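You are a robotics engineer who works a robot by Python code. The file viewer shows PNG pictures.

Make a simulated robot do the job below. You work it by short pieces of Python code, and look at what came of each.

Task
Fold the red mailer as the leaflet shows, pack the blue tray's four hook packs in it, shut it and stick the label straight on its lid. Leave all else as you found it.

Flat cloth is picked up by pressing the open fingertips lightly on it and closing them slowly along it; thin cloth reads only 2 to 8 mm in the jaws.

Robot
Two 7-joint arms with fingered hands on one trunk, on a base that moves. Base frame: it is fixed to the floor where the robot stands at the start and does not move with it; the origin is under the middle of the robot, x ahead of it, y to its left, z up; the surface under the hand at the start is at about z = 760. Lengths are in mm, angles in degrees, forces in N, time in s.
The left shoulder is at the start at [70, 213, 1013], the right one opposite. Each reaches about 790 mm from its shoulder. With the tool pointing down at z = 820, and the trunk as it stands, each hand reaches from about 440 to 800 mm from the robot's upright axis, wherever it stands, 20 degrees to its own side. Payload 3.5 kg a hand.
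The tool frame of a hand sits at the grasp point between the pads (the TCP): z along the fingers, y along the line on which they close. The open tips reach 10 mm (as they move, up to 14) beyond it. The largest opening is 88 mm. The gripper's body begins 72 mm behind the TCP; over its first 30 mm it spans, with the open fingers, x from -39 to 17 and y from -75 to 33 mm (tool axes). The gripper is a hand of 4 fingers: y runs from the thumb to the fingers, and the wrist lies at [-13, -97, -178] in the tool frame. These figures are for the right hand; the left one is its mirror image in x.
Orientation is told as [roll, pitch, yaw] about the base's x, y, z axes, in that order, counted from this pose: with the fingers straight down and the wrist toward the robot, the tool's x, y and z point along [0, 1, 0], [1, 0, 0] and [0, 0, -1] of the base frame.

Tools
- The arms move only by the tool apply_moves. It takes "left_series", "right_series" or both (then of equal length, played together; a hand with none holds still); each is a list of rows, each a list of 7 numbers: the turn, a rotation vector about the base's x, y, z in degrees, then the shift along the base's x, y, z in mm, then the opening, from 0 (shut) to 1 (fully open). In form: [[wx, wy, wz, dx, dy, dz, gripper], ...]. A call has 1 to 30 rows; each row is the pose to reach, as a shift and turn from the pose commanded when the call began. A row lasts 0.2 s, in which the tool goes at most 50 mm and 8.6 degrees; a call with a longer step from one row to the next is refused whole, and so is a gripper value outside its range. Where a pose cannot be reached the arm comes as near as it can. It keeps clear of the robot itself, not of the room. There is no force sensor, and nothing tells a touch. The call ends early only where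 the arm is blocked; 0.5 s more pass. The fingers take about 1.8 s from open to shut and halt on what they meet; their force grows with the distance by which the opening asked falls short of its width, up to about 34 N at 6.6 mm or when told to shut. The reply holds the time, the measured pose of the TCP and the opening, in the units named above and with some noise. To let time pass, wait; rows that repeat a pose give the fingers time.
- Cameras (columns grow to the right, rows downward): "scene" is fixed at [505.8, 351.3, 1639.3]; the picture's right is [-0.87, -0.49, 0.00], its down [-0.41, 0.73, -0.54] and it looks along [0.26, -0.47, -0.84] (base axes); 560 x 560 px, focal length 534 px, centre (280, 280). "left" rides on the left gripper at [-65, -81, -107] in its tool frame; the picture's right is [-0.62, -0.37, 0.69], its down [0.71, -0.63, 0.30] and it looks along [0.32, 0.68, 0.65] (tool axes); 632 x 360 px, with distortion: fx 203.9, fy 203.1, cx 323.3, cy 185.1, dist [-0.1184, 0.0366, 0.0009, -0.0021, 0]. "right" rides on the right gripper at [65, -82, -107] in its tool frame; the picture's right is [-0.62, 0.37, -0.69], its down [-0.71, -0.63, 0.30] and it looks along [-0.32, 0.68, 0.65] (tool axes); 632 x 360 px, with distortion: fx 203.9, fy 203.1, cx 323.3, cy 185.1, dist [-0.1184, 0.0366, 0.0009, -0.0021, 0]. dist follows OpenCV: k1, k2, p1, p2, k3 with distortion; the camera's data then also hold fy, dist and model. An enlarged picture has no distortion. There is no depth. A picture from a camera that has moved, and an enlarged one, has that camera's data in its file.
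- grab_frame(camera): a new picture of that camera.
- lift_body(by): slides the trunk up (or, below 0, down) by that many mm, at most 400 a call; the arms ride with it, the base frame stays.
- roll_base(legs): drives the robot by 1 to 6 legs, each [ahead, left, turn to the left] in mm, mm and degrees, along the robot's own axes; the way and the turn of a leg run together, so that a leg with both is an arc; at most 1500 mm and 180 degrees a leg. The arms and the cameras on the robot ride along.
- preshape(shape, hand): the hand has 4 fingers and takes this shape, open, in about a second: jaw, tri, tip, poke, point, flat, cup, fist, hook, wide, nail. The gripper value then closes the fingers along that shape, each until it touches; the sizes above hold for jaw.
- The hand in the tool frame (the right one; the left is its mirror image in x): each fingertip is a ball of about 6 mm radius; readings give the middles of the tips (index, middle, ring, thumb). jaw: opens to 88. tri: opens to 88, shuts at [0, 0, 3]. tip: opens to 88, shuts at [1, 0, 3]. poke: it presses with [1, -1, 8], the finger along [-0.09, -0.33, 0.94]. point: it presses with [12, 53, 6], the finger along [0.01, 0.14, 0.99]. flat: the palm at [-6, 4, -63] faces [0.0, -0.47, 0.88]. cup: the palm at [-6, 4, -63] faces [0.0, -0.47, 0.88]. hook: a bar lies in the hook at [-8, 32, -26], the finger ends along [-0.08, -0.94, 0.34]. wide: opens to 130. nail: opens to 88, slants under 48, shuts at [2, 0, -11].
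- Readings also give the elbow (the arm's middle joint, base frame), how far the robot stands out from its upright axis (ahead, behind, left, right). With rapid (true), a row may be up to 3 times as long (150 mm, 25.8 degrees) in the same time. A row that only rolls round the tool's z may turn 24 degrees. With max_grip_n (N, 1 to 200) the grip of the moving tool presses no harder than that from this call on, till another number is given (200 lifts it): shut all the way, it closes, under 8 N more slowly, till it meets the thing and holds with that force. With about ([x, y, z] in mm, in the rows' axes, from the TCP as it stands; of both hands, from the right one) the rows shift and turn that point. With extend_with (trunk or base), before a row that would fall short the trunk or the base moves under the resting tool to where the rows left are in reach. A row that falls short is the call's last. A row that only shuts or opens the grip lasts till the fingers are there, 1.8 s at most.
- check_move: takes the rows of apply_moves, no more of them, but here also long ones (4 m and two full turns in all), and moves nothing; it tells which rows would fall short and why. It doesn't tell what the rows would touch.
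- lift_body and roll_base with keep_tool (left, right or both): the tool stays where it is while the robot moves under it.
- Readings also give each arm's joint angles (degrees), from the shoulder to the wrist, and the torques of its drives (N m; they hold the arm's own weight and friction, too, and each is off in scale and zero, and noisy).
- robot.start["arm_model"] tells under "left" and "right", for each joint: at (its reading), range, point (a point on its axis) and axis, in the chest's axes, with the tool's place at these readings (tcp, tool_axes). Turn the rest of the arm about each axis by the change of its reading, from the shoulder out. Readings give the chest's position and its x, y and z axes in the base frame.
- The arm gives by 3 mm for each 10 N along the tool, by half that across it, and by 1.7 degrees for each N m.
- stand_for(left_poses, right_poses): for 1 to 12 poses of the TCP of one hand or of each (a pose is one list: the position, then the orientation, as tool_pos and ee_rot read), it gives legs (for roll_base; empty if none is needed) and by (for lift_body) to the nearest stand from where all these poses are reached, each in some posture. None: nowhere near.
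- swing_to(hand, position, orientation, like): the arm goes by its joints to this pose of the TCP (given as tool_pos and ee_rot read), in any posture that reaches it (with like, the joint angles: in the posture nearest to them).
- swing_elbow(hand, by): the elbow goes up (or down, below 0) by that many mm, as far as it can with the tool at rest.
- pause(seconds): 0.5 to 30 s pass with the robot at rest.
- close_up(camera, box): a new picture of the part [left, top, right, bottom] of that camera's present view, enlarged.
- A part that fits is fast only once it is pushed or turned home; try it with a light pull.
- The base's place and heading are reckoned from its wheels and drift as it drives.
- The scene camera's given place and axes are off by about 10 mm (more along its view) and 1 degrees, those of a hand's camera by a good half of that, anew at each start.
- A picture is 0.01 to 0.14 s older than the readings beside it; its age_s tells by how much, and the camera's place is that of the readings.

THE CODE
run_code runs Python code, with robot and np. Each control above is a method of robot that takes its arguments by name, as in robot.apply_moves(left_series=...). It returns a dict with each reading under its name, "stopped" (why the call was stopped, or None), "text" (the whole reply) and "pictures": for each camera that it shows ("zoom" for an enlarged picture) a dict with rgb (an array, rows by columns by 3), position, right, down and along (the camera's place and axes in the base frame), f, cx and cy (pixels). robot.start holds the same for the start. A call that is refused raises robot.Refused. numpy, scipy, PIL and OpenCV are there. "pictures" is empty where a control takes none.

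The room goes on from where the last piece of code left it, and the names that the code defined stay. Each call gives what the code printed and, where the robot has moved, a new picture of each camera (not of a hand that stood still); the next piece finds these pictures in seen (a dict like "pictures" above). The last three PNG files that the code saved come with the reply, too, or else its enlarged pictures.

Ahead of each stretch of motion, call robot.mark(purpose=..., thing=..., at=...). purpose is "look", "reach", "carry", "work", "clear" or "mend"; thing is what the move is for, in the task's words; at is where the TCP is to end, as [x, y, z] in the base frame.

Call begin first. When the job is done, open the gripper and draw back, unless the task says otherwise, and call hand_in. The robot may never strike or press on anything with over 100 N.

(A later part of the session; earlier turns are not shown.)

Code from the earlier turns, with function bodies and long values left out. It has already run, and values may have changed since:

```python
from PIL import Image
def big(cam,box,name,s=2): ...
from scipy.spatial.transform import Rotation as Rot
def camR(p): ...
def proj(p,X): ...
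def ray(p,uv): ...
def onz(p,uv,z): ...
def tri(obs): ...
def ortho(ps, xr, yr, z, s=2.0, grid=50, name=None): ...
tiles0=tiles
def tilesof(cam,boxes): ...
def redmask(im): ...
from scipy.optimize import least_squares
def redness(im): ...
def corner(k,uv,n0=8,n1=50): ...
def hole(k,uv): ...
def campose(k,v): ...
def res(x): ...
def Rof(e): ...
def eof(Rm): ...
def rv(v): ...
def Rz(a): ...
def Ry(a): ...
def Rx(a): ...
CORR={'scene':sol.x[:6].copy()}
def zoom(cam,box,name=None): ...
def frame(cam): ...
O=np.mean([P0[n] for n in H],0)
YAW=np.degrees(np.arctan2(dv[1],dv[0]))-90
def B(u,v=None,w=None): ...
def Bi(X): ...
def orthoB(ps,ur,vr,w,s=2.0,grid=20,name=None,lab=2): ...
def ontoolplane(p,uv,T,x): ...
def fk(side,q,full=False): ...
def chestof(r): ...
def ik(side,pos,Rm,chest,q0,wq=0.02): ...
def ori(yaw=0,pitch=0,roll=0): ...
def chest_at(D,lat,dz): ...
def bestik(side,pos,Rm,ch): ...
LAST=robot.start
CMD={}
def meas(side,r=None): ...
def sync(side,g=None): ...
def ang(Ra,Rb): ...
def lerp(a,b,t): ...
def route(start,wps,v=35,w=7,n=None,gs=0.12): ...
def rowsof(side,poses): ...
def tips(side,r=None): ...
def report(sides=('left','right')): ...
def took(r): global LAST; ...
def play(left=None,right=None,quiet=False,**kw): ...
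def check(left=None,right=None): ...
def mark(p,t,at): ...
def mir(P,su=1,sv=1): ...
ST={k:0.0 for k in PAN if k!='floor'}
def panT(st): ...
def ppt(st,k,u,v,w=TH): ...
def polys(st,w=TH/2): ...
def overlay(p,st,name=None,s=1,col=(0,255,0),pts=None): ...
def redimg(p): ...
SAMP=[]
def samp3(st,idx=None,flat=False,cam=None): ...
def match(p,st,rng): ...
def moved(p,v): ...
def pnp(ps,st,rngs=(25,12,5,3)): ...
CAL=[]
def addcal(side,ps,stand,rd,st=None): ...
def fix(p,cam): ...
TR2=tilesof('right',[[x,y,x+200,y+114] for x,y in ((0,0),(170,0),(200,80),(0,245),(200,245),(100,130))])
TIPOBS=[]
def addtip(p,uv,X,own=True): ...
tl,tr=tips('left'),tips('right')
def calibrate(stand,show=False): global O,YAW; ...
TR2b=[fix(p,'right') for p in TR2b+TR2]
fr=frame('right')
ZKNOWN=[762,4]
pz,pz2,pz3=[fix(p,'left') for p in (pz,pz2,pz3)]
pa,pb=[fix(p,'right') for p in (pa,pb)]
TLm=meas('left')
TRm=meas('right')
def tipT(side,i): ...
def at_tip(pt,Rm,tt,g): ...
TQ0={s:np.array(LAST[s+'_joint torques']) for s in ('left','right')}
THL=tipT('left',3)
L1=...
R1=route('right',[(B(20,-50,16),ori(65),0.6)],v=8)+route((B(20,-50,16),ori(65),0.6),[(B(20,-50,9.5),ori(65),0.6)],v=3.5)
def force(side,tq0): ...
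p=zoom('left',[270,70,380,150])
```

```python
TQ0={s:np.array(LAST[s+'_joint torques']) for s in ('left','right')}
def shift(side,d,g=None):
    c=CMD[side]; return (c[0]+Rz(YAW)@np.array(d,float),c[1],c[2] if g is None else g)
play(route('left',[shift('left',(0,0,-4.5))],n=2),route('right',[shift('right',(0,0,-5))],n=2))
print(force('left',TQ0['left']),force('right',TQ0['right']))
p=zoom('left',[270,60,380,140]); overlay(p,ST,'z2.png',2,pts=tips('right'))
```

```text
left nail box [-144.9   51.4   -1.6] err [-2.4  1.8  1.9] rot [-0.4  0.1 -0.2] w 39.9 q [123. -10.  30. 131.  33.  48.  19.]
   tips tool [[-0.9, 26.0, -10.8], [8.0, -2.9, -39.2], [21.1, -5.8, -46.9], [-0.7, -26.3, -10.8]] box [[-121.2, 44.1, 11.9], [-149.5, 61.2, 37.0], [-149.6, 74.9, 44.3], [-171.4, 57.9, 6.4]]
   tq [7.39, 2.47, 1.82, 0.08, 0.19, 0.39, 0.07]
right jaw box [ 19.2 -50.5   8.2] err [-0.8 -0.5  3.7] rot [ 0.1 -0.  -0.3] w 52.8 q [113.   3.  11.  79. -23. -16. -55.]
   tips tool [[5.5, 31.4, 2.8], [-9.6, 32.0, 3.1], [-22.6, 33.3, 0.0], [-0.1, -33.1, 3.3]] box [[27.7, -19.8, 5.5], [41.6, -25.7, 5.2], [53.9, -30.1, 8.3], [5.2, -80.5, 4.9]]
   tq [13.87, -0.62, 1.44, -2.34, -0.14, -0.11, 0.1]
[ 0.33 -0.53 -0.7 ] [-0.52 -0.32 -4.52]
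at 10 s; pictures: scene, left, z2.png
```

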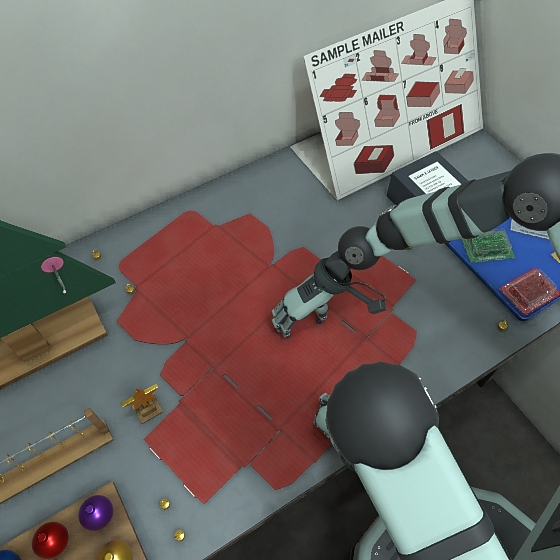

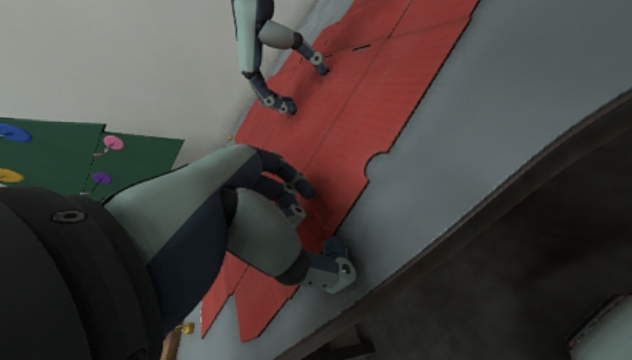

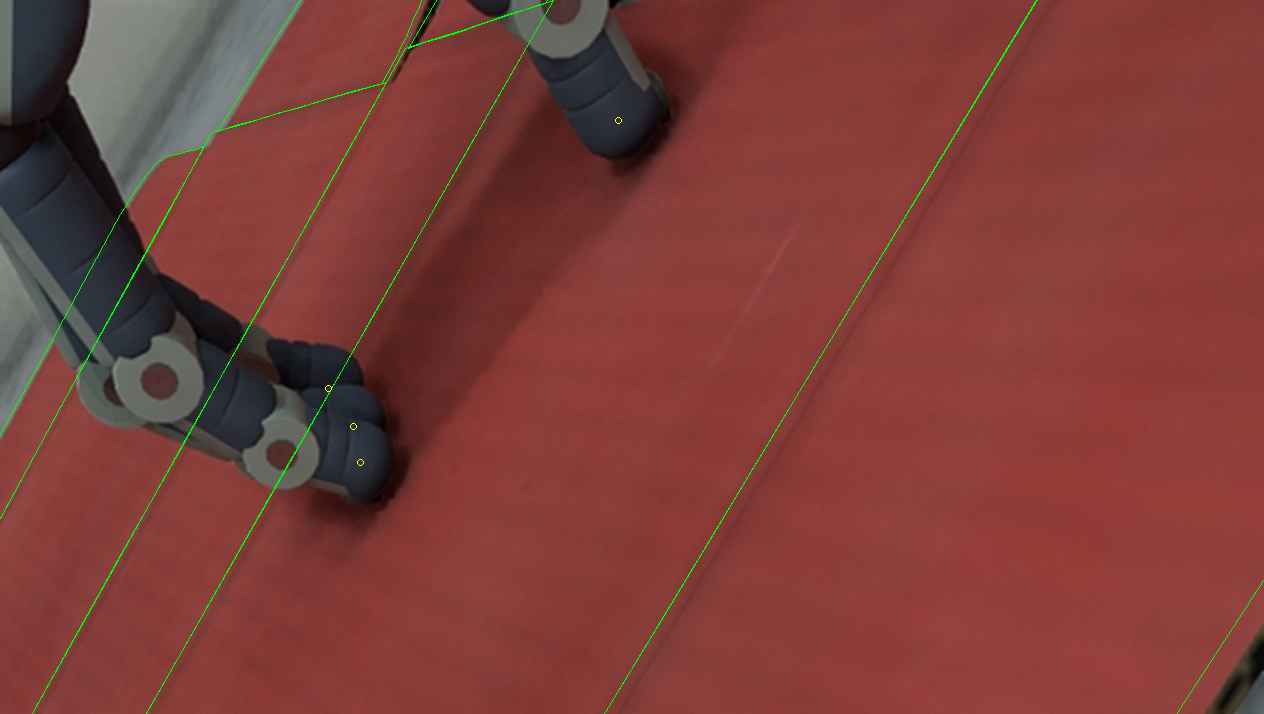

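```python
ZKNOWN=[760.6,0.4]; calibrate(1)
mark('work','front wall of the red mailer',shift('left',(14,0,-2.5))[0])
L1=route('left',[shift('left',(2,0,-2.5))],n=2); L1+=route(L1[-1],[shift('left',(14,0,-2.5))],v=3)
play(L1,route('right',[shift('right',(0,0,-2.5))],n=2))
print(force('left',TQ0['left']),force('right',TQ0['right']))
p=zoom('left',[290,215,396,285]); overlay(p,ST,'z1.png',2,pts=tips('left'))
p=zoom('left',[340,120,446,200]); overlay(p,ST,'z2.png',2)
```

```text
cal cost 18.4 L [ 0.27  2.97 -0.57 -0.03  0.11 -0.09] R [ 4.18 -2.96  2.76  0.54  0.09  0.06] O [700.96   2.76 762.39] YAW -12.74
left nail box [-133.4   50.    -2. ] err [-4.1  0.7  2.1] rot [-0.4  0.2 -0.2] w 40.1 q [123.  -9.  29. 129.  29.  46.  14.]
   tips tool [[-0.9, 26.0, -10.8], [8.0, -2.9, -39.2], [21.1, -5.8, -46.9], [-1.1, -27.6, -11.6]] box [[-109.7, 42.7, 11.4], [-137.9, 59.8, 36.6], [-138.0, 73.4, 43.9], [-161.3, 56.5, 6.7]]
   tq [8.21, 2.16, 1.61, -1.34, 0.36, 0.8, 0.15]
right jaw box [ 18.8 -50.4  10. ] err [-0.4 -0.1  6.1] rot [ 0.4 -0.4 -0.2] w 51.4 q [113.   3.  11.  79. -23. -16. -55.]
   tips tool [[5.5, 31.4, 2.8], [-9.6, 32.0, 3.1], [-22.6, 33.3, 0.0], [0.1, -33.1, 2.6]] box [[27.2, -19.6, 7.5], [41.1, -25.5, 7.2], [53.4, -29.8, 10.4], [4.7, -80.3, 7.1]]
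   tq [10.57, -0.25, 0.96, -1.28, 0.31, -0.23, 0.09]
[ 3.73 -1.32 -1.73] [  0.17   0.87 -10.51]
at 11 s; pictures: scene, left, z1.png, z2.png
```

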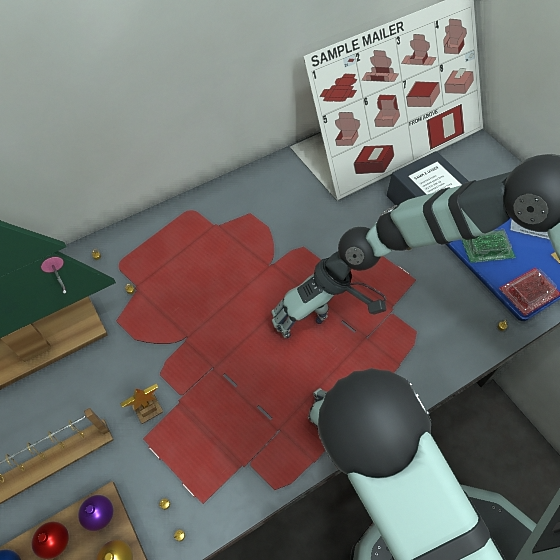

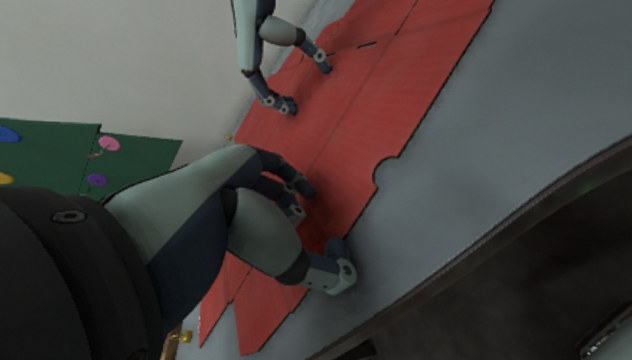

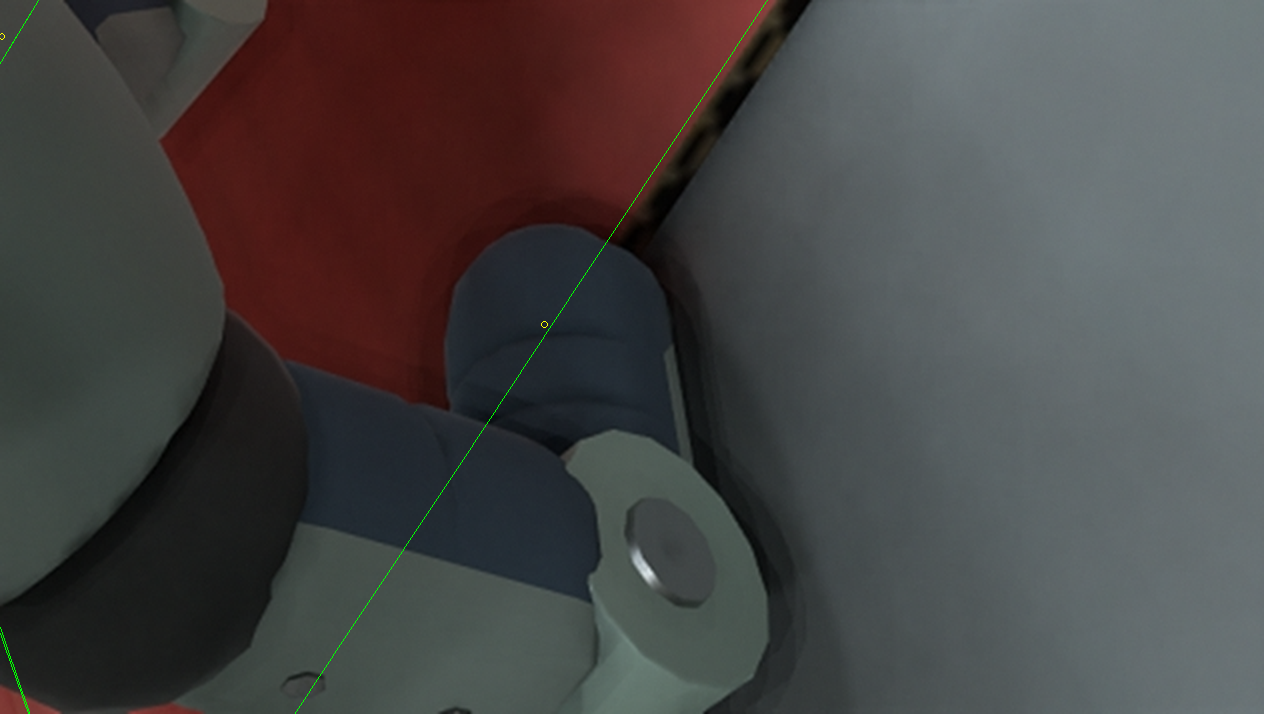

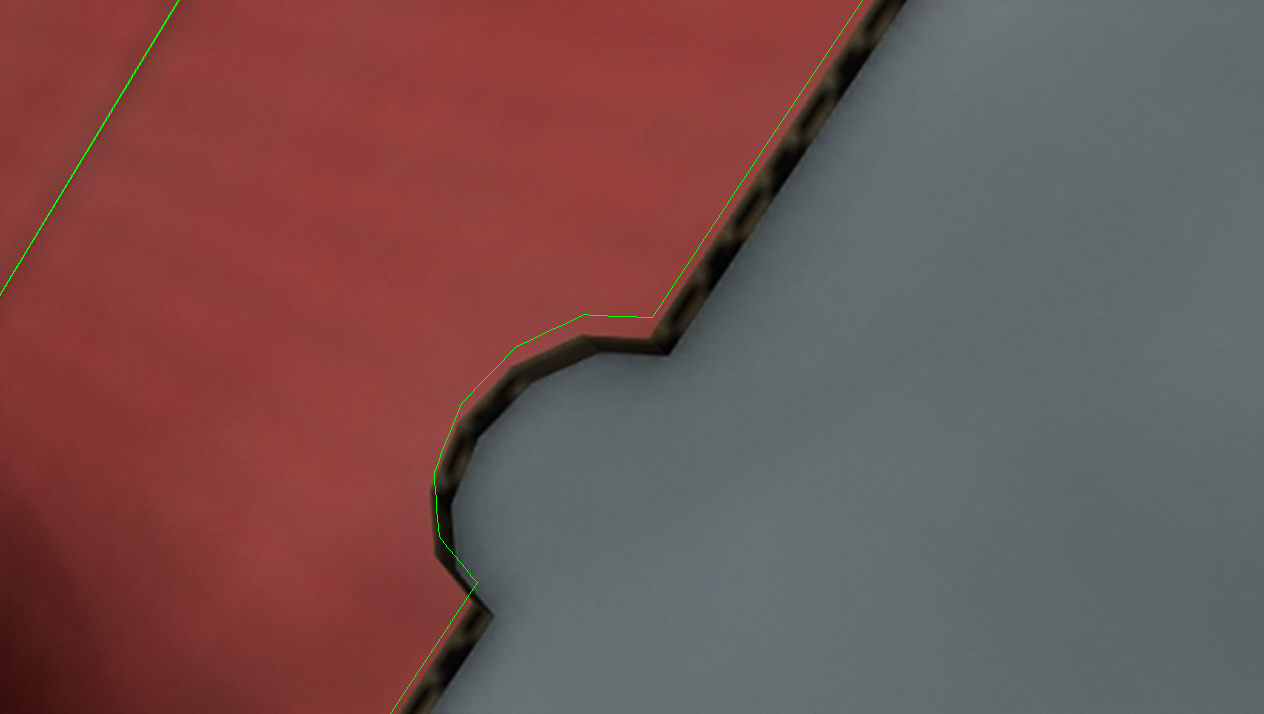

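```python
L1=route('left',[shift('left',(1.5,0,3)),shift('left',(3.5,0,16))],v=3)
play(L1)
print(force('left',TQ0['left']),force('right',TQ0['right']))
p=zoom('left',[290,215,396,285]); overlay(p,ST,'z1.png',2,pts=tips('left'))
p=zoom('left',[340,120,446,200]); overlay(p,ST,'z2.png',2)
```

```text
left nail box [-126.5   50.1   14.1] err [-0.7  0.8  2.2] rot [-0.4  0.1 -0.2] w 39.8 q [126.  -7.  30. 130.  29.  44.  13.]
   tips tool [[-0.9, 26.0, -10.8], [8.0, -2.9, -39.2], [21.1, -5.8, -46.9], [-0.7, -25.9, -11.4]] box [[-102.9, 42.8, 27.6], [-131.1, 59.9, 52.7], [-131.2, 73.5, 60.0], [-152.7, 56.5, 22.7]]
   tq [8.09, 1.36, 2.11, -0.14, 0.25, 0.32, 0.13]
[ 0.23 -0.47 -0.34] [-0.57  0.62 -9.99]
at 13 s; pictures: scene, left, z1.png, z2.png
```

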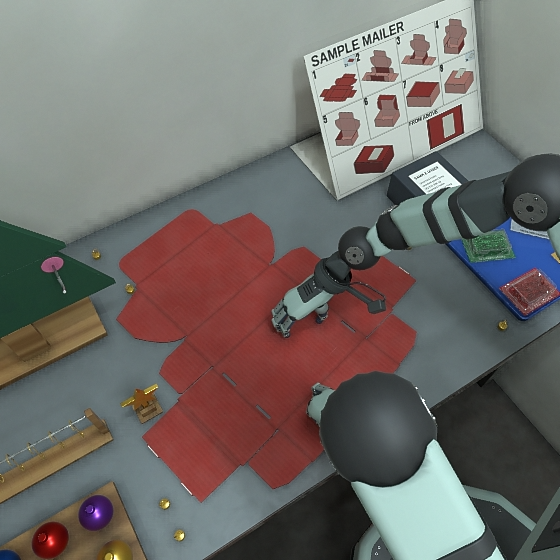

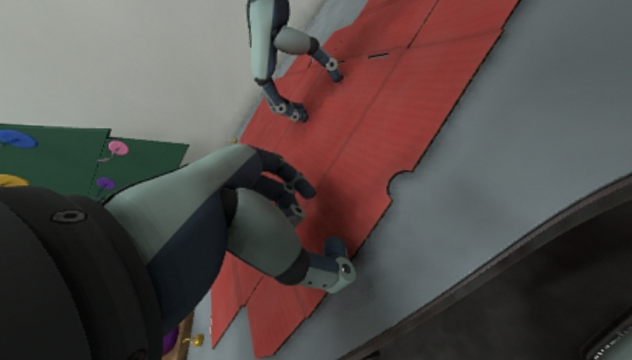

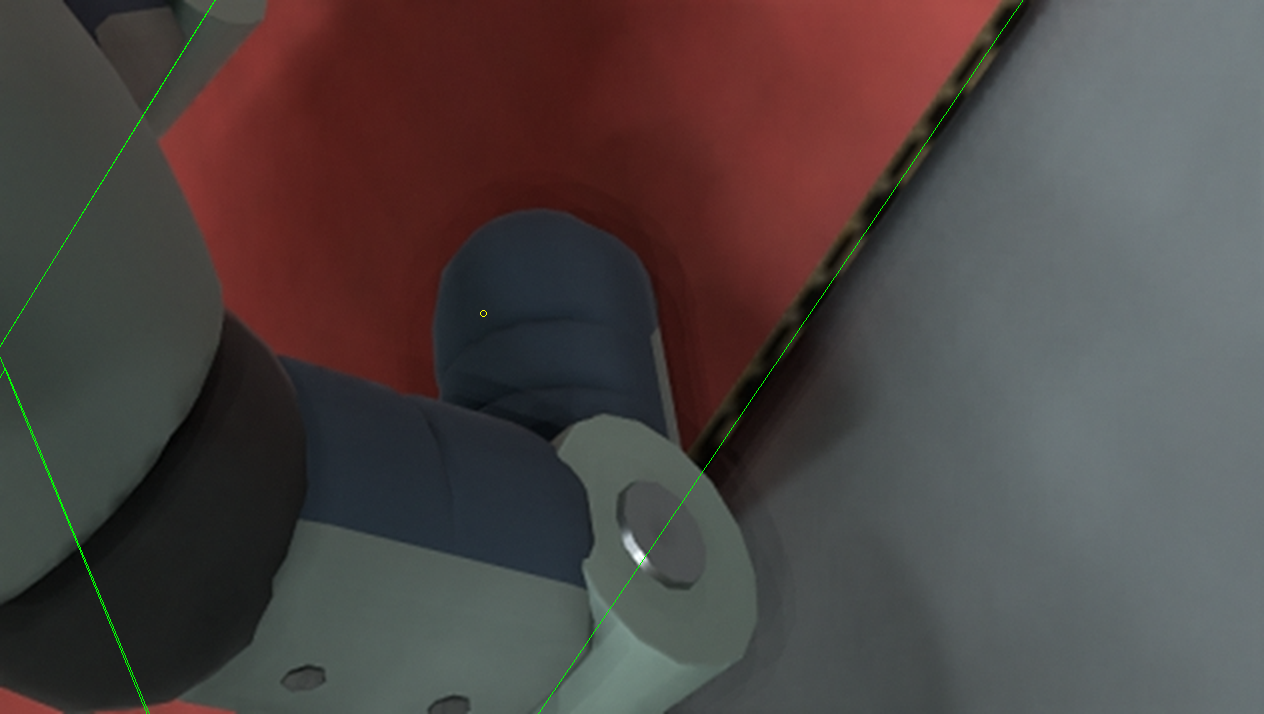

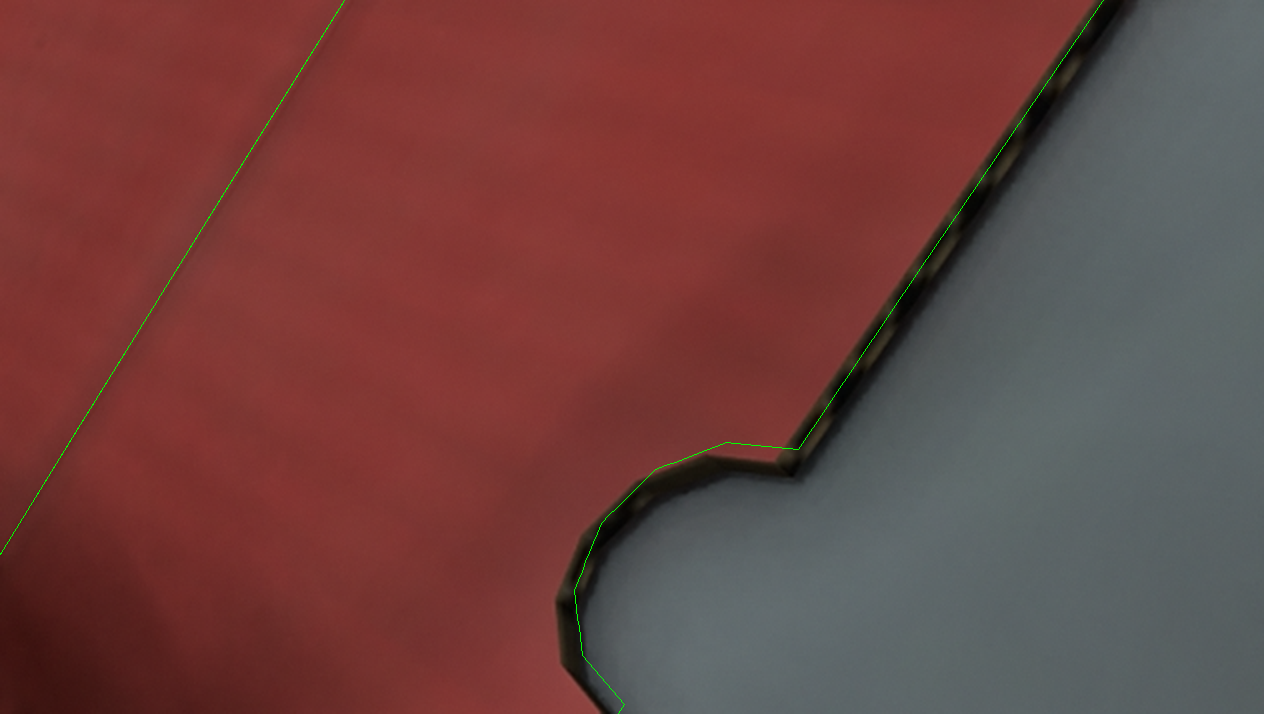

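```python
def fit(ps,keys,st=None,rngs=(14,7,4),only=None,prior=30.):
    st=dict(st or ST); x0=np.array([st[k] for k in keys],float)
    for rng in rngs:
        M=[[m for m in match(p,st,rng) if only is None or SAMP[m[0]][0] in only] for p in ps]
        def f(x):
            s=dict(st); s.update(zip(keys,x))
            r=[((proj(p,B(samp3(s,[m[0] for m in mm],cam=Bi(p['position']))[0]))-np.array([m[1] for m in mm]))*np.array([m[2] for m in mm])).sum(1) for p,mm in zip(ps,M) if mm]
            return np.concatenate(r+[(x-x0)/prior])
        s=least_squares(f,[st[k] for k in keys],loss='cauchy',f_scale=max(0.6,rng/5)); st.update(zip(keys,map(float,s.x)))
    print({k:round(st[k],1) for k in keys},len(s.fun),round(float(np.median(np.abs(s.fun))),2)); return st
def scenetiles(): return tilesof('scene',[[110,190,290,370],[260,190,440,370],[120,330,300,510],[260,330,440,510]])
ts=scenetiles(); ST=fit(ts,['du','dv','dyaw','front'])
```

```text
{'du': 1.9, 'dv': 0.3, 'dyaw': -0.6, 'front': 1.0} 440 0.17
at 13 s; pictures: 147_zoom.png, 148_zoom.png, 149_zoom.png
```

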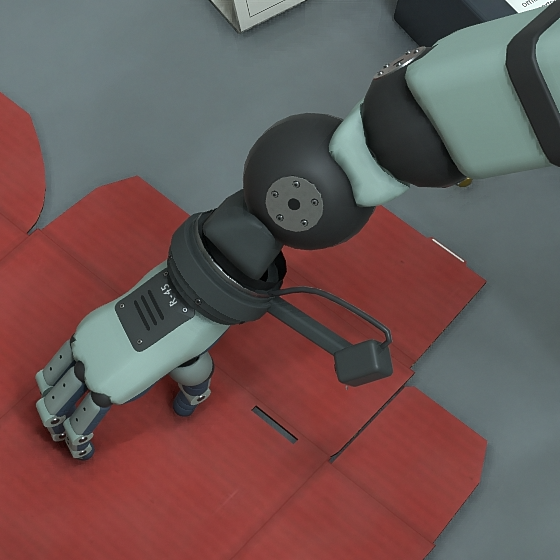

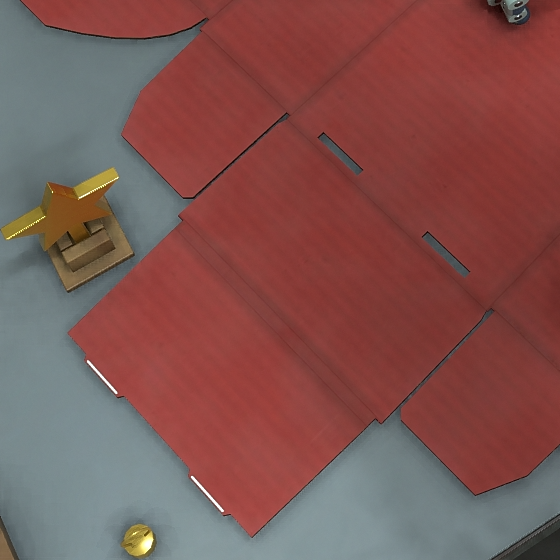

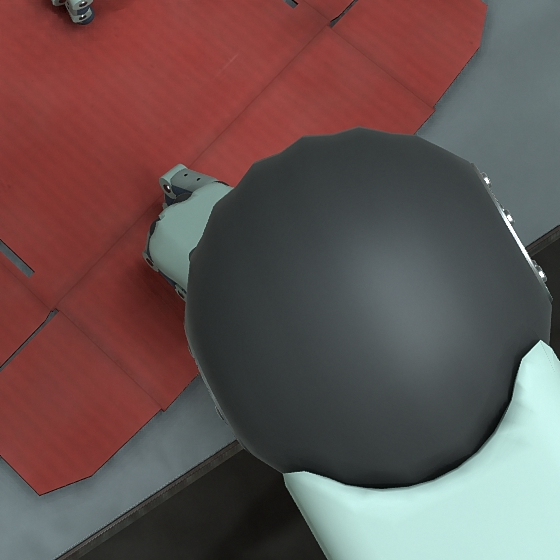

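```python
mark('mend','front wall of the red mailer',at_tip((-149,30,3.7),ori(-15,-14),THL,0.45)[0])
Rn=ori(-15,-14)
L1=route('left',[at_tip((-166,33,14),Rn,THL,0.45)],v=12,w=4); L1+=route(L1[-1],[at_tip((-164,32,3.7),Rn,THL,0.45)],v=4); L1+=route(L1[-1],[at_tip((-149,30,3.7),Rn,THL,0.45)],v=4)
check(L1)
play(L1,route('right',[shift('right',(0,0,-3))],n=3))
print(force('left',TQ0['left']),force('right',TQ0['right']))
ST=fit(scenetiles(),['du','dv','dyaw'],dict(ST,front=0.))
p=zoom('left',[290,215,396,285]); overlay(p,ST,'z1.png',2,pts=tips('left'))
```

```text
every row is in reach
left fingertips at the last pose, as now bent (base frame): [[605.0, 41.0, 781.0], [578.0, 66.0, 801.0], [580.0, 80.0, 808.0], [561.0, 65.0, 768.0]]
left nail box [-126.3   23.3    0.3] err [-4.7 -0.1  0.7] rot [-0.2  0.   0.1] w 41.3 q [115. -10.  39. 127.  52.  55.  28.]
   tips tool [[-0.9, 26.0, -10.8], [8.0, -2.9, -39.2], [21.1, -5.8, -46.9], [-2.2, -29.0, -11.8]] box [[-104.7, 16.6, 17.1], [-136.1, 34.3, 37.6], [-137.2, 48.2, 44.3], [-156.8, 29.1, 4.7]]
   tq [9.24, 2.6, 2.19, -2.0, 0.93, 1.38, 0.14]
right jaw box [ 19.  -49.6  10.4] err [-0.2  0.6  9.5] rot [ 0.2 -0.5 -0.3] w 52.5 q [113.   3.  11.  78. -23. -16. -55.]
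   tips tool [[5.5, 31.4, 2.8], [-9.9, 32.6, 3.4], [-22.6, 33.3, 0.0], [-1.2, -33.1, 1.7]] box [[27.5, -18.8, 7.8], [41.9, -24.3, 7.3], [53.7, -29.1, 10.8], [6.0, -80.0, 8.5]]
   tq [8.51, -1.02, 0.29, 0.37, 0.72, -0.6, 0.02]
[ 4.59 -0.72  3.51] [ -0.67   1.04 -14.94]
{'du': 4.8, 'dv': 0.3, 'dyaw': -1.2} 427 0.18
at 16 s; pictures: scene, left, z1.png
```

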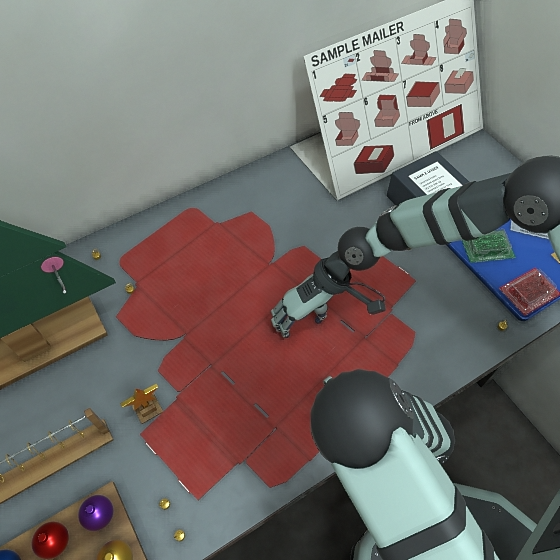

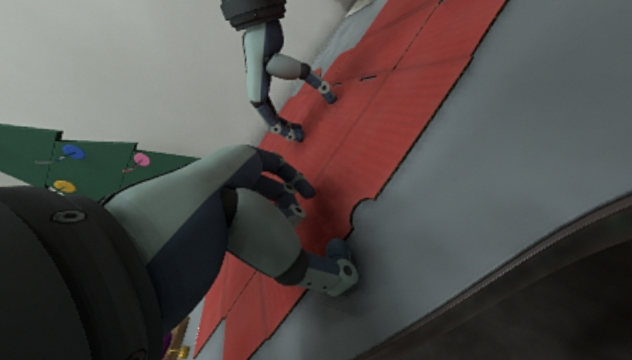

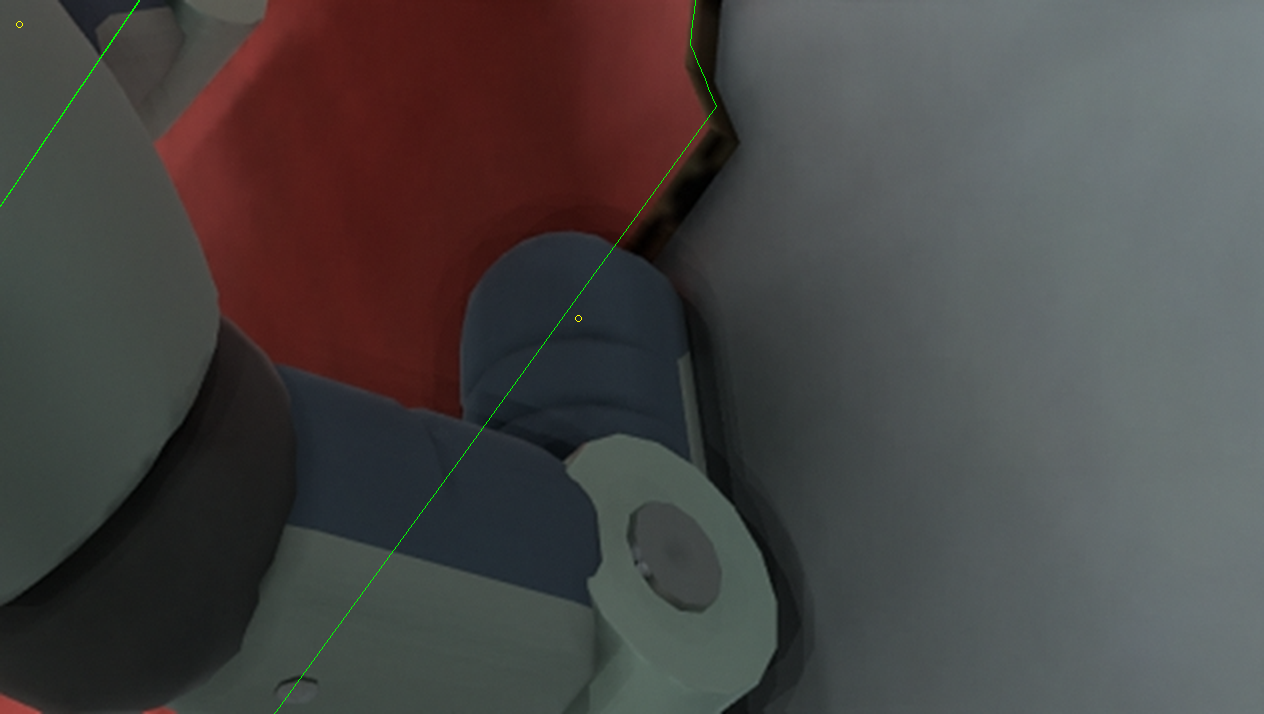

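```python
pre=zoom('left',[330,180,390,240])
play(route('left',[shift('left',(1,0,5))],n=1))
print(force('left',TQ0['left']),force('right',TQ0['right']))
ST=fit(scenetiles(),['du','dv','dyaw','front'],dict(ST,front=0.))
p=zoom('left',[290,215,396,285]); overlay(p,dict(ST,front=0),'z1.png',2,pts=tips('left'))
```

```text
left nail box [-127.7   24.3    4.4] err [-7.   0.9 -0.2] rot [-0.2  0.1  0.1] w 40.4 q [116.  -9.  39. 127.  52.  54.  27.]
   tips tool [[-0.9, 26.0, -10.8], [8.0, -2.9, -39.2], [21.1, -5.8, -46.9], [-2.8, -27.5, -11.0]] box [[-106.0, 17.6, 21.1], [-137.4, 35.3, 41.7], [-138.5, 49.2, 48.5], [-156.7, 29.1, 8.5]]
   tq [10.22, 2.71, 2.43, -2.96, 1.6, 1.68, 0.18]
[5.95 0.7  6.69] [ -2.02   1.45 -14.13]
{'du': 5.6, 'dv': 0.1, 'dyaw': -1.0, 'front': 3.3} 439 0.19
at 16 s; pictures: scene, left, z1.png
```

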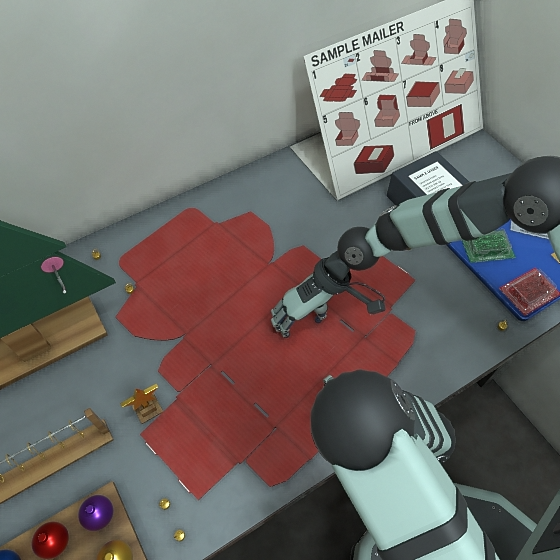

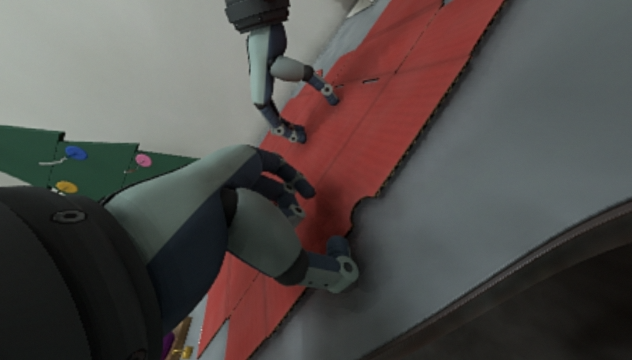

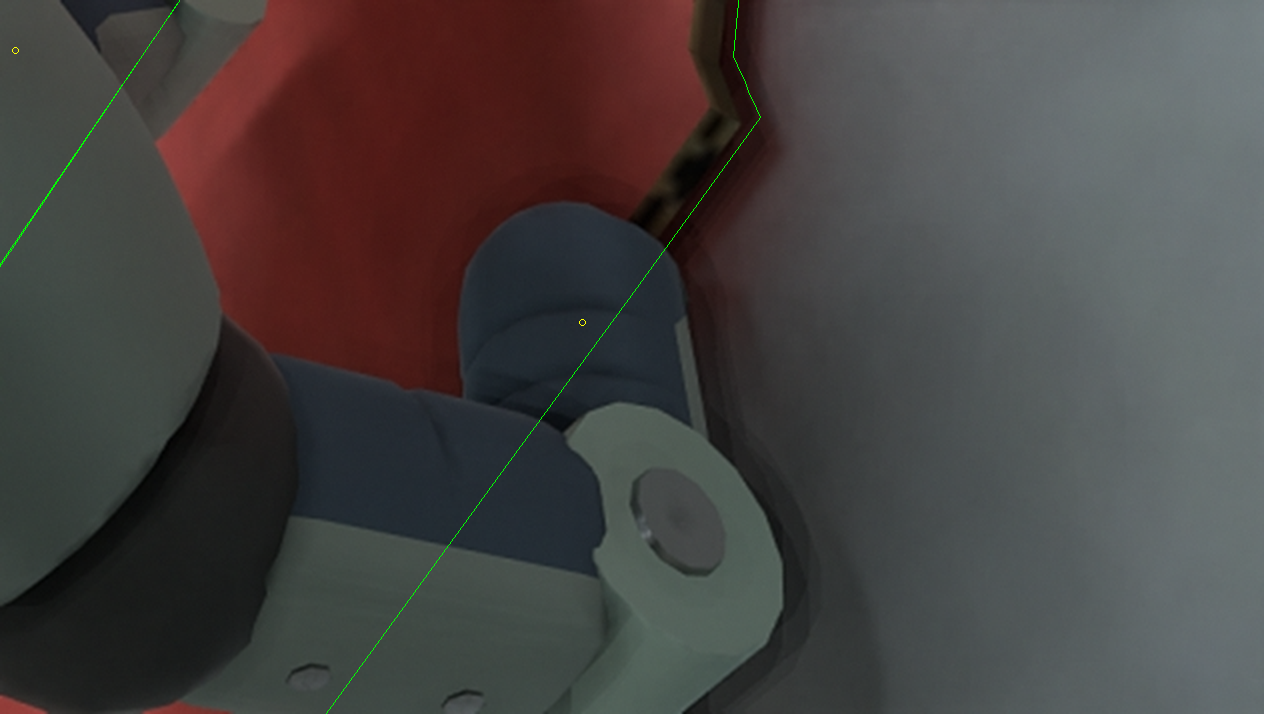

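```python
def arcpt(phi,pre): 
    c,s=np.cos(np.radians(phi)),np.sin(np.radians(phi))
    return (-72.4-78*c-6.2+pre*c, 30, 0.75+78*s+4-pre*s)
L1=[at_tip(arcpt(ph,pre),Rn,THL,0.45) for ph,pre in ((8,9),(14,9),(21,8.5),(29,7.5),(38,6.5),(47,5),(55,4))]
mark('work','front wall of the red mailer',L1[-1][0])
play(L1)
print(force('left',TQ0['left']),force('right',TQ0['right']))
ST=fit(scenetiles(),['du','dv','dyaw','front'],dict(ST,front=55.))
p=frame('left'); overlay(p,ST,'z1.png',2,pts=tips('left'))
```

```text
left nail box [-96.8  24.2  64.2] err [-3.1  0.8  3. ] rot [-0.2 -0.4  0.1] w 39.8 q [126.  -1.  42. 128.  44.  45.  15.]
   tips tool [[-0.9, 26.0, -10.8], [8.0, -2.9, -39.2], [21.1, -5.8, -46.9], [0.0, -26.9, -12.1]] box [[-75.3, 17.6, 81.1], [-106.8, 35.2, 101.4], [-108.0, 49.1, 108.2], [-124.9, 31.7, 69.2]]
   tq [7.81, 2.03, 3.26, -0.32, 0.28, 0.54, 0.13]
[-0.66 -0.58  2.16] [ -1.37   1.26 -15.61]
{'du': 6.2, 'dv': -0.1, 'dyaw': -0.9, 'front': 57.9} 369 0.21
at 18 s; pictures: scene, left, z1.png
```

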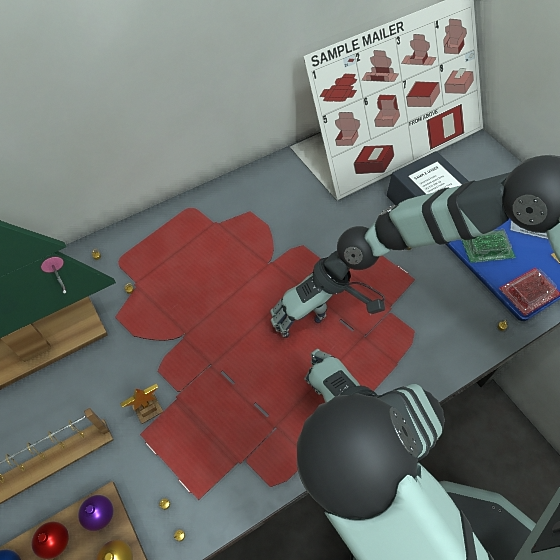

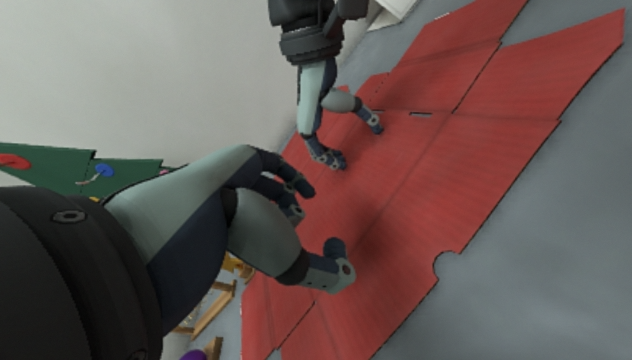

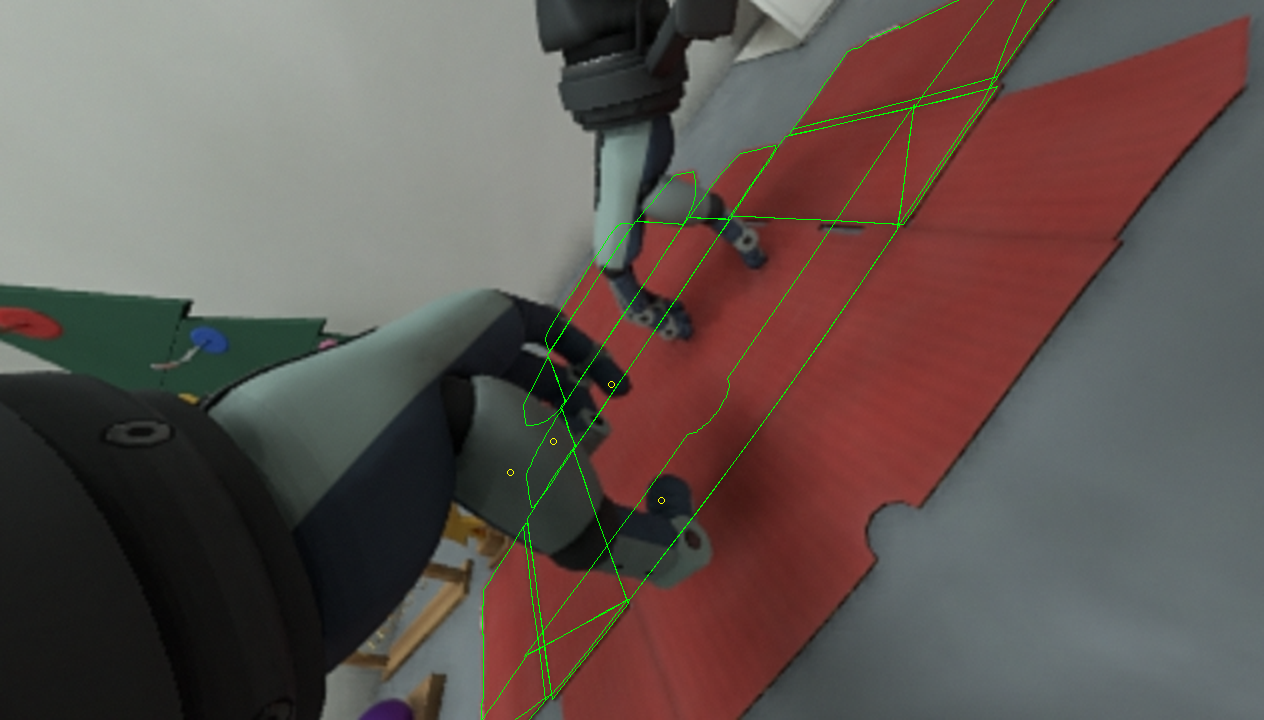

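```python
tl=tilesof('left',[[370,200,500,360],[450,100,600,260],[500,0,632,130]])
ST=fit(scenetiles()+tl,['du','dv','dyaw','front','eFR','eFL'],dict(ST,front=2.))
ST=fit(tl,['front'],ST)
p=zoom('left',[400,220,480,300]); overlay(p,dict(ST,front=0),'z1.png',2)
big('scene',[235,415,325,505],'z2.png')
```

```text
{'du': 6.3, 'dv': -0.1, 'dyaw': -0.9, 'front': -3.0, 'eFR': 1.5, 'eFL': 2.3} 504 0.28
{'front': -3.1} 67 0.46
at 18 s; pictures: z1.png, z2.png
```

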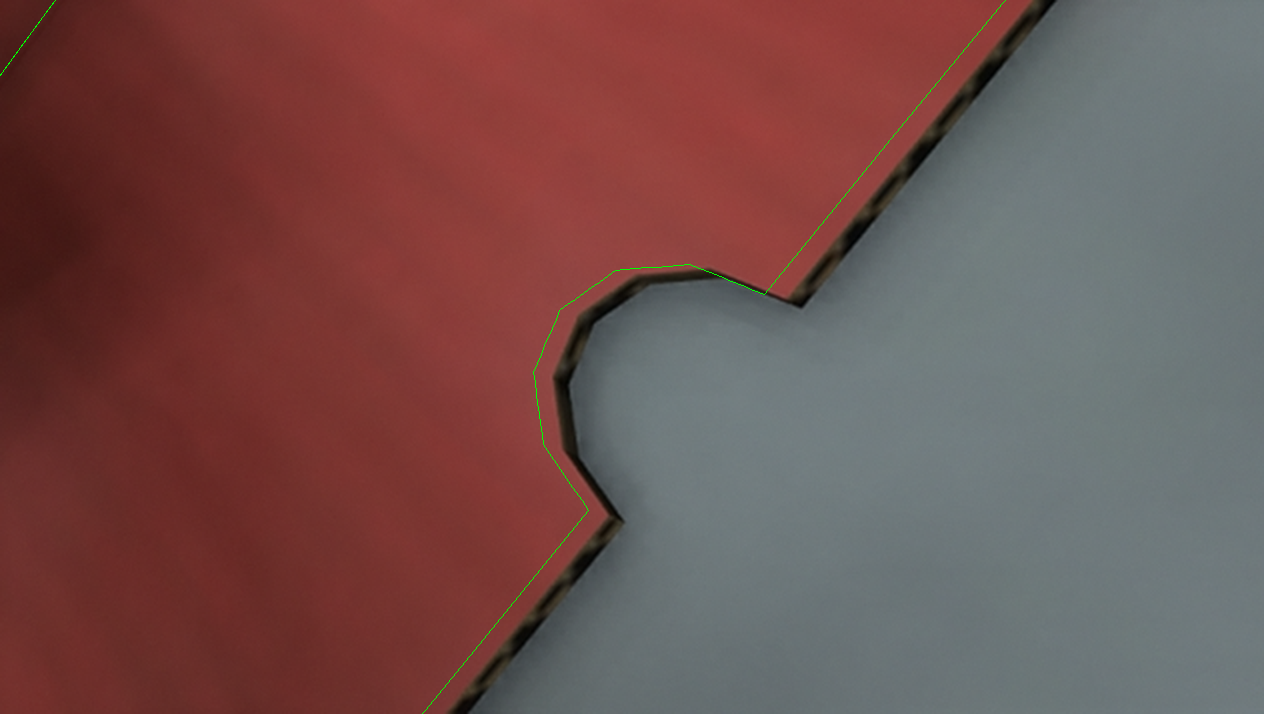

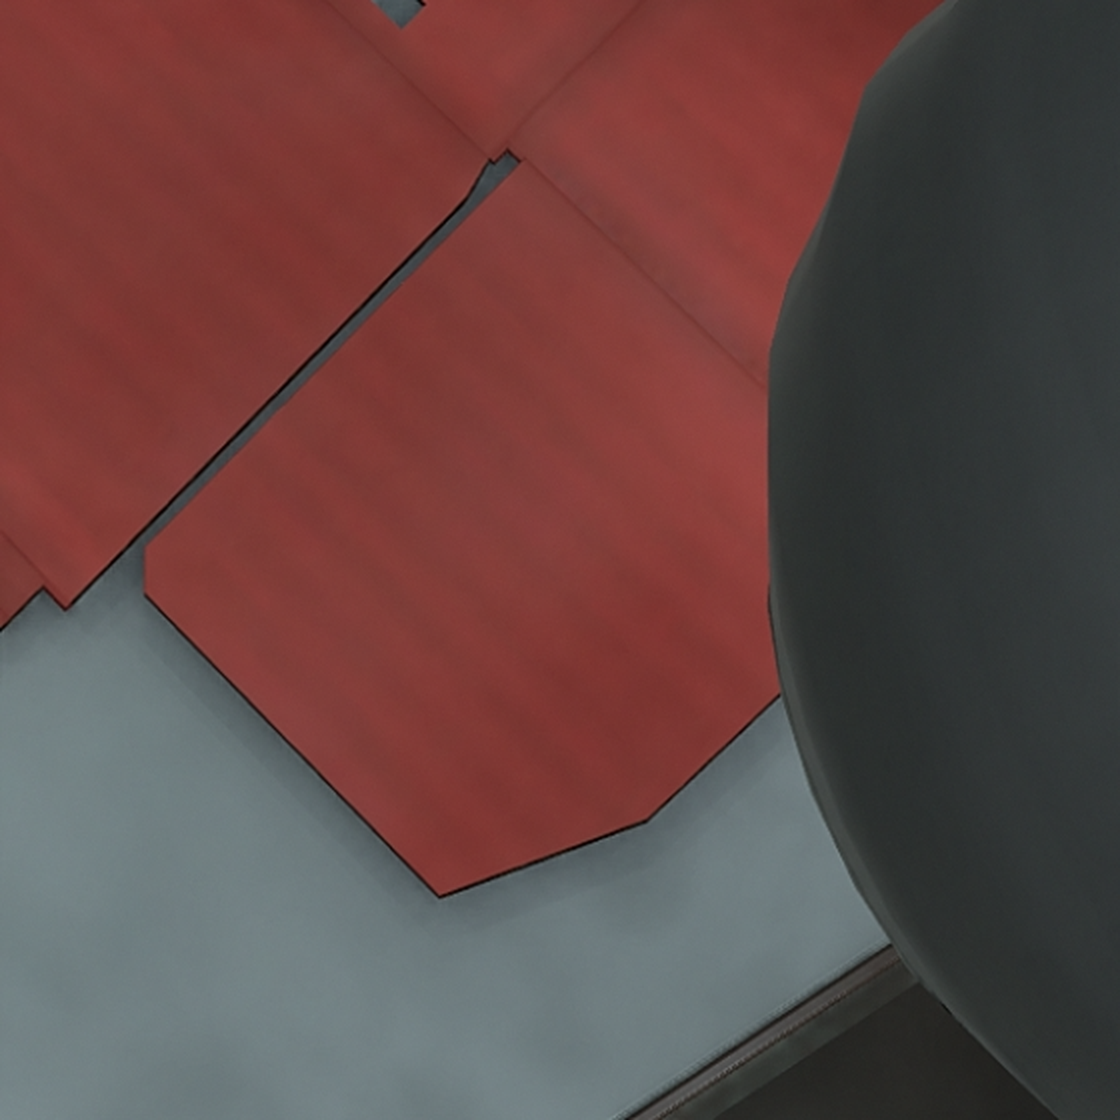

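```python
ST.update(front=0.,eFR=0.,eFL=0.)
orthoB([fix(p,'scene') for p in tiles0],(-320,-100),(-300,340),0,s=2,name='o1.png',grid=10,lab=4)
for yw,pt in ((-25,-22),(-40,-22),(-55,-22),(-70,-22),(-40,-18)):
    Rh=ori(yw,pt); print('==',yw,pt)
    r=robot.check_move(left_series=rowsof('left',route('left',[at_tip((-225,110,25),Rh,THL,0.45),at_tip((-227,105,-10),Rh,THL,0.45),at_tip((-204,100,-10),Rh,THL,0.45),at_tip((-195,100,25),Rh,THL,0.45)],v=20)))
    print(r['text'].split('\n')[0][:250])
```

```text
== -25 -22
left hand would fall short: row 5, 6, 7, 8 (row 5: joint 4 at its end (1 is at the shoulder); short by 11.0 mm and 1.0 degrees; another posture of the arm reaches the last pose; with extend_with the robot looks for a place from which the rows are in 
== -40 -22
left hand would fall short: row 6, 7 (row 6: joint 4 at its end (1 is at the shoulder); short by 20.0 mm and 4.0 degrees; another posture of the arm reaches the last pose; with extend_with the robot looks for a place from which the rows are in reach)
== -55 -22
every row is in reach
== -70 -22
every row is in reach
== -40 -18
left hand would fall short: row 6, 7 (row 6: joint 4 at its end (1 is at the shoulder); short by 15.0 mm and 3.0 degrees; another posture of the arm reaches the last pose; with extend_with the robot looks for a place from which the rows are in reach)
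at 18 s; pictures: scene, o1.png
```

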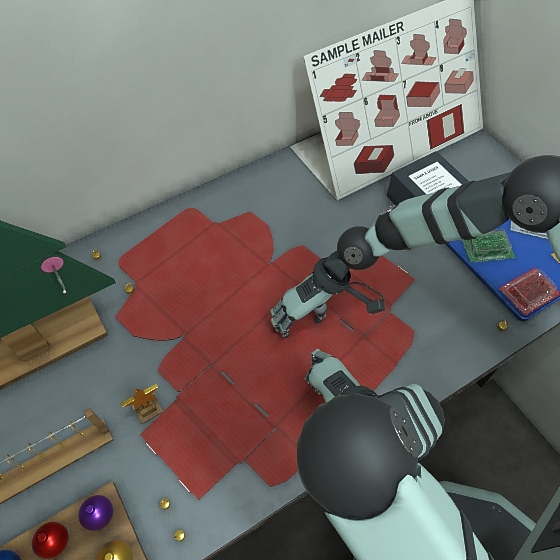

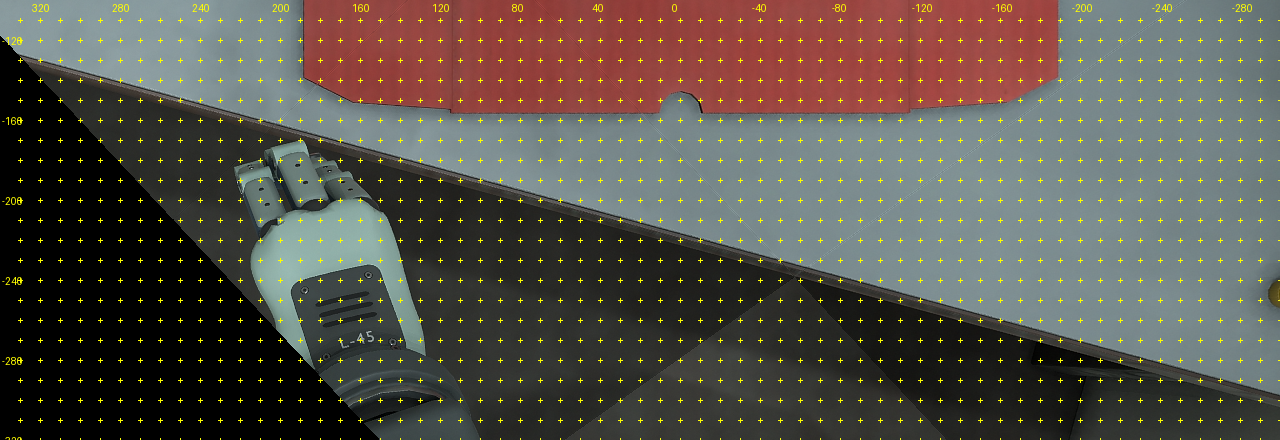

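```python
Rh=ori(-55,-22)
mark('work','red mailer',B(-41,-50,4.5))
R1=route('right',[(B(20,-50,15),ori(65),0.7),(B(20,-50,15),ori(65),1.0),(B(20,-50,4.5),ori(65),1.0)],v=6)
k=len(R1)
R1+=route(R1[-1],[(B(15,-50,4.5),None,None)],n=1)+route((B(15,-50,4.5),ori(65),1.0),[(B(-42,-50,4.5),None,None)],v=13)
L1=route('left',[at_tip((-200,95,55),ori(-45,-20),THL,0.45),at_tip((-230,108,25),Rh,THL,0.45)],n=len(R1)-2)
check(L1,R1)
play(L1,R1)
print(force('right',TQ0['right']))
for d in (-55,-40,-25,0):
    s=fit(scenetiles() if d==-55 else ts,['du','dv','dyaw'],dict(ST,du=d)) if d!=-55 else None
    if d==-55: ts=scenetiles(); s=fit(ts,['du','dv','dyaw'],dict(ST,du=d)); ST=s; break
overlay(frame('scene'),ST,'z1.png',2)
```

```text
every row is in reach
left fingertips at the last pose, as now bent (base frame): [[517.0, 114.0, 809.0], [511.0, 152.0, 824.0], [521.0, 163.0, 830.0], [499.0, 161.0, 790.0]]
right fingertips at the last pose, as now bent (base frame): [[663.0, -9.0, 764.0], [674.0, -18.0, 764.0], [685.0, -25.0, 767.0], [628.0, -64.0, 765.0]]
left nail box [-214.6   85.9   27.5] err [-1.5  0.8  2.7] rot [-0.4 -0.  -0.1] w 39.8 q [ 111.   41.    5.  144.  -46.   25. -117.]
   tips tool [[-0.9, 26.0, -10.8], [8.0, -2.9, -39.2], [21.1, -5.8, -46.9], [0.0, -26.9, -12.1]] box [[-203.9, 69.1, 47.4], [-218.0, 105.0, 62.6], [-210.4, 117.1, 68.6], [-231.4, 110.1, 28.5]]
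   tq [6.23, -1.83, 2.96, 2.18, -1.29, -0.28, 0.12]
right jaw box [-40.7 -48.4   8.8] err [1.3 1.6 4.3] rot [ 1.  -0.8 -0.1] w 82.0 q [120.   3.  10.  97. -24.  -4. -59.]
   tips tool [[5.1, 48.0, 2.0], [-8.8, 51.4, 3.1], [-23.2, 50.7, -0.1], [1.5, -49.6, 1.2]] box [[-25.0, -2.8, 7.8], [-10.9, -5.5, 6.8], [1.8, -12.3, 10.1], [-63.0, -92.7, 6.6]]
   tq [10.94, 0.03, 0.64, -0.41, 0.31, -0.72, 0.06]
[-2.89 -0.38 -8.91]
{'du': -54.8, 'dv': 0.9, 'dyaw': -1.6} 50 0.48
at 22 s; pictures: scene, right, left, z1.png
```

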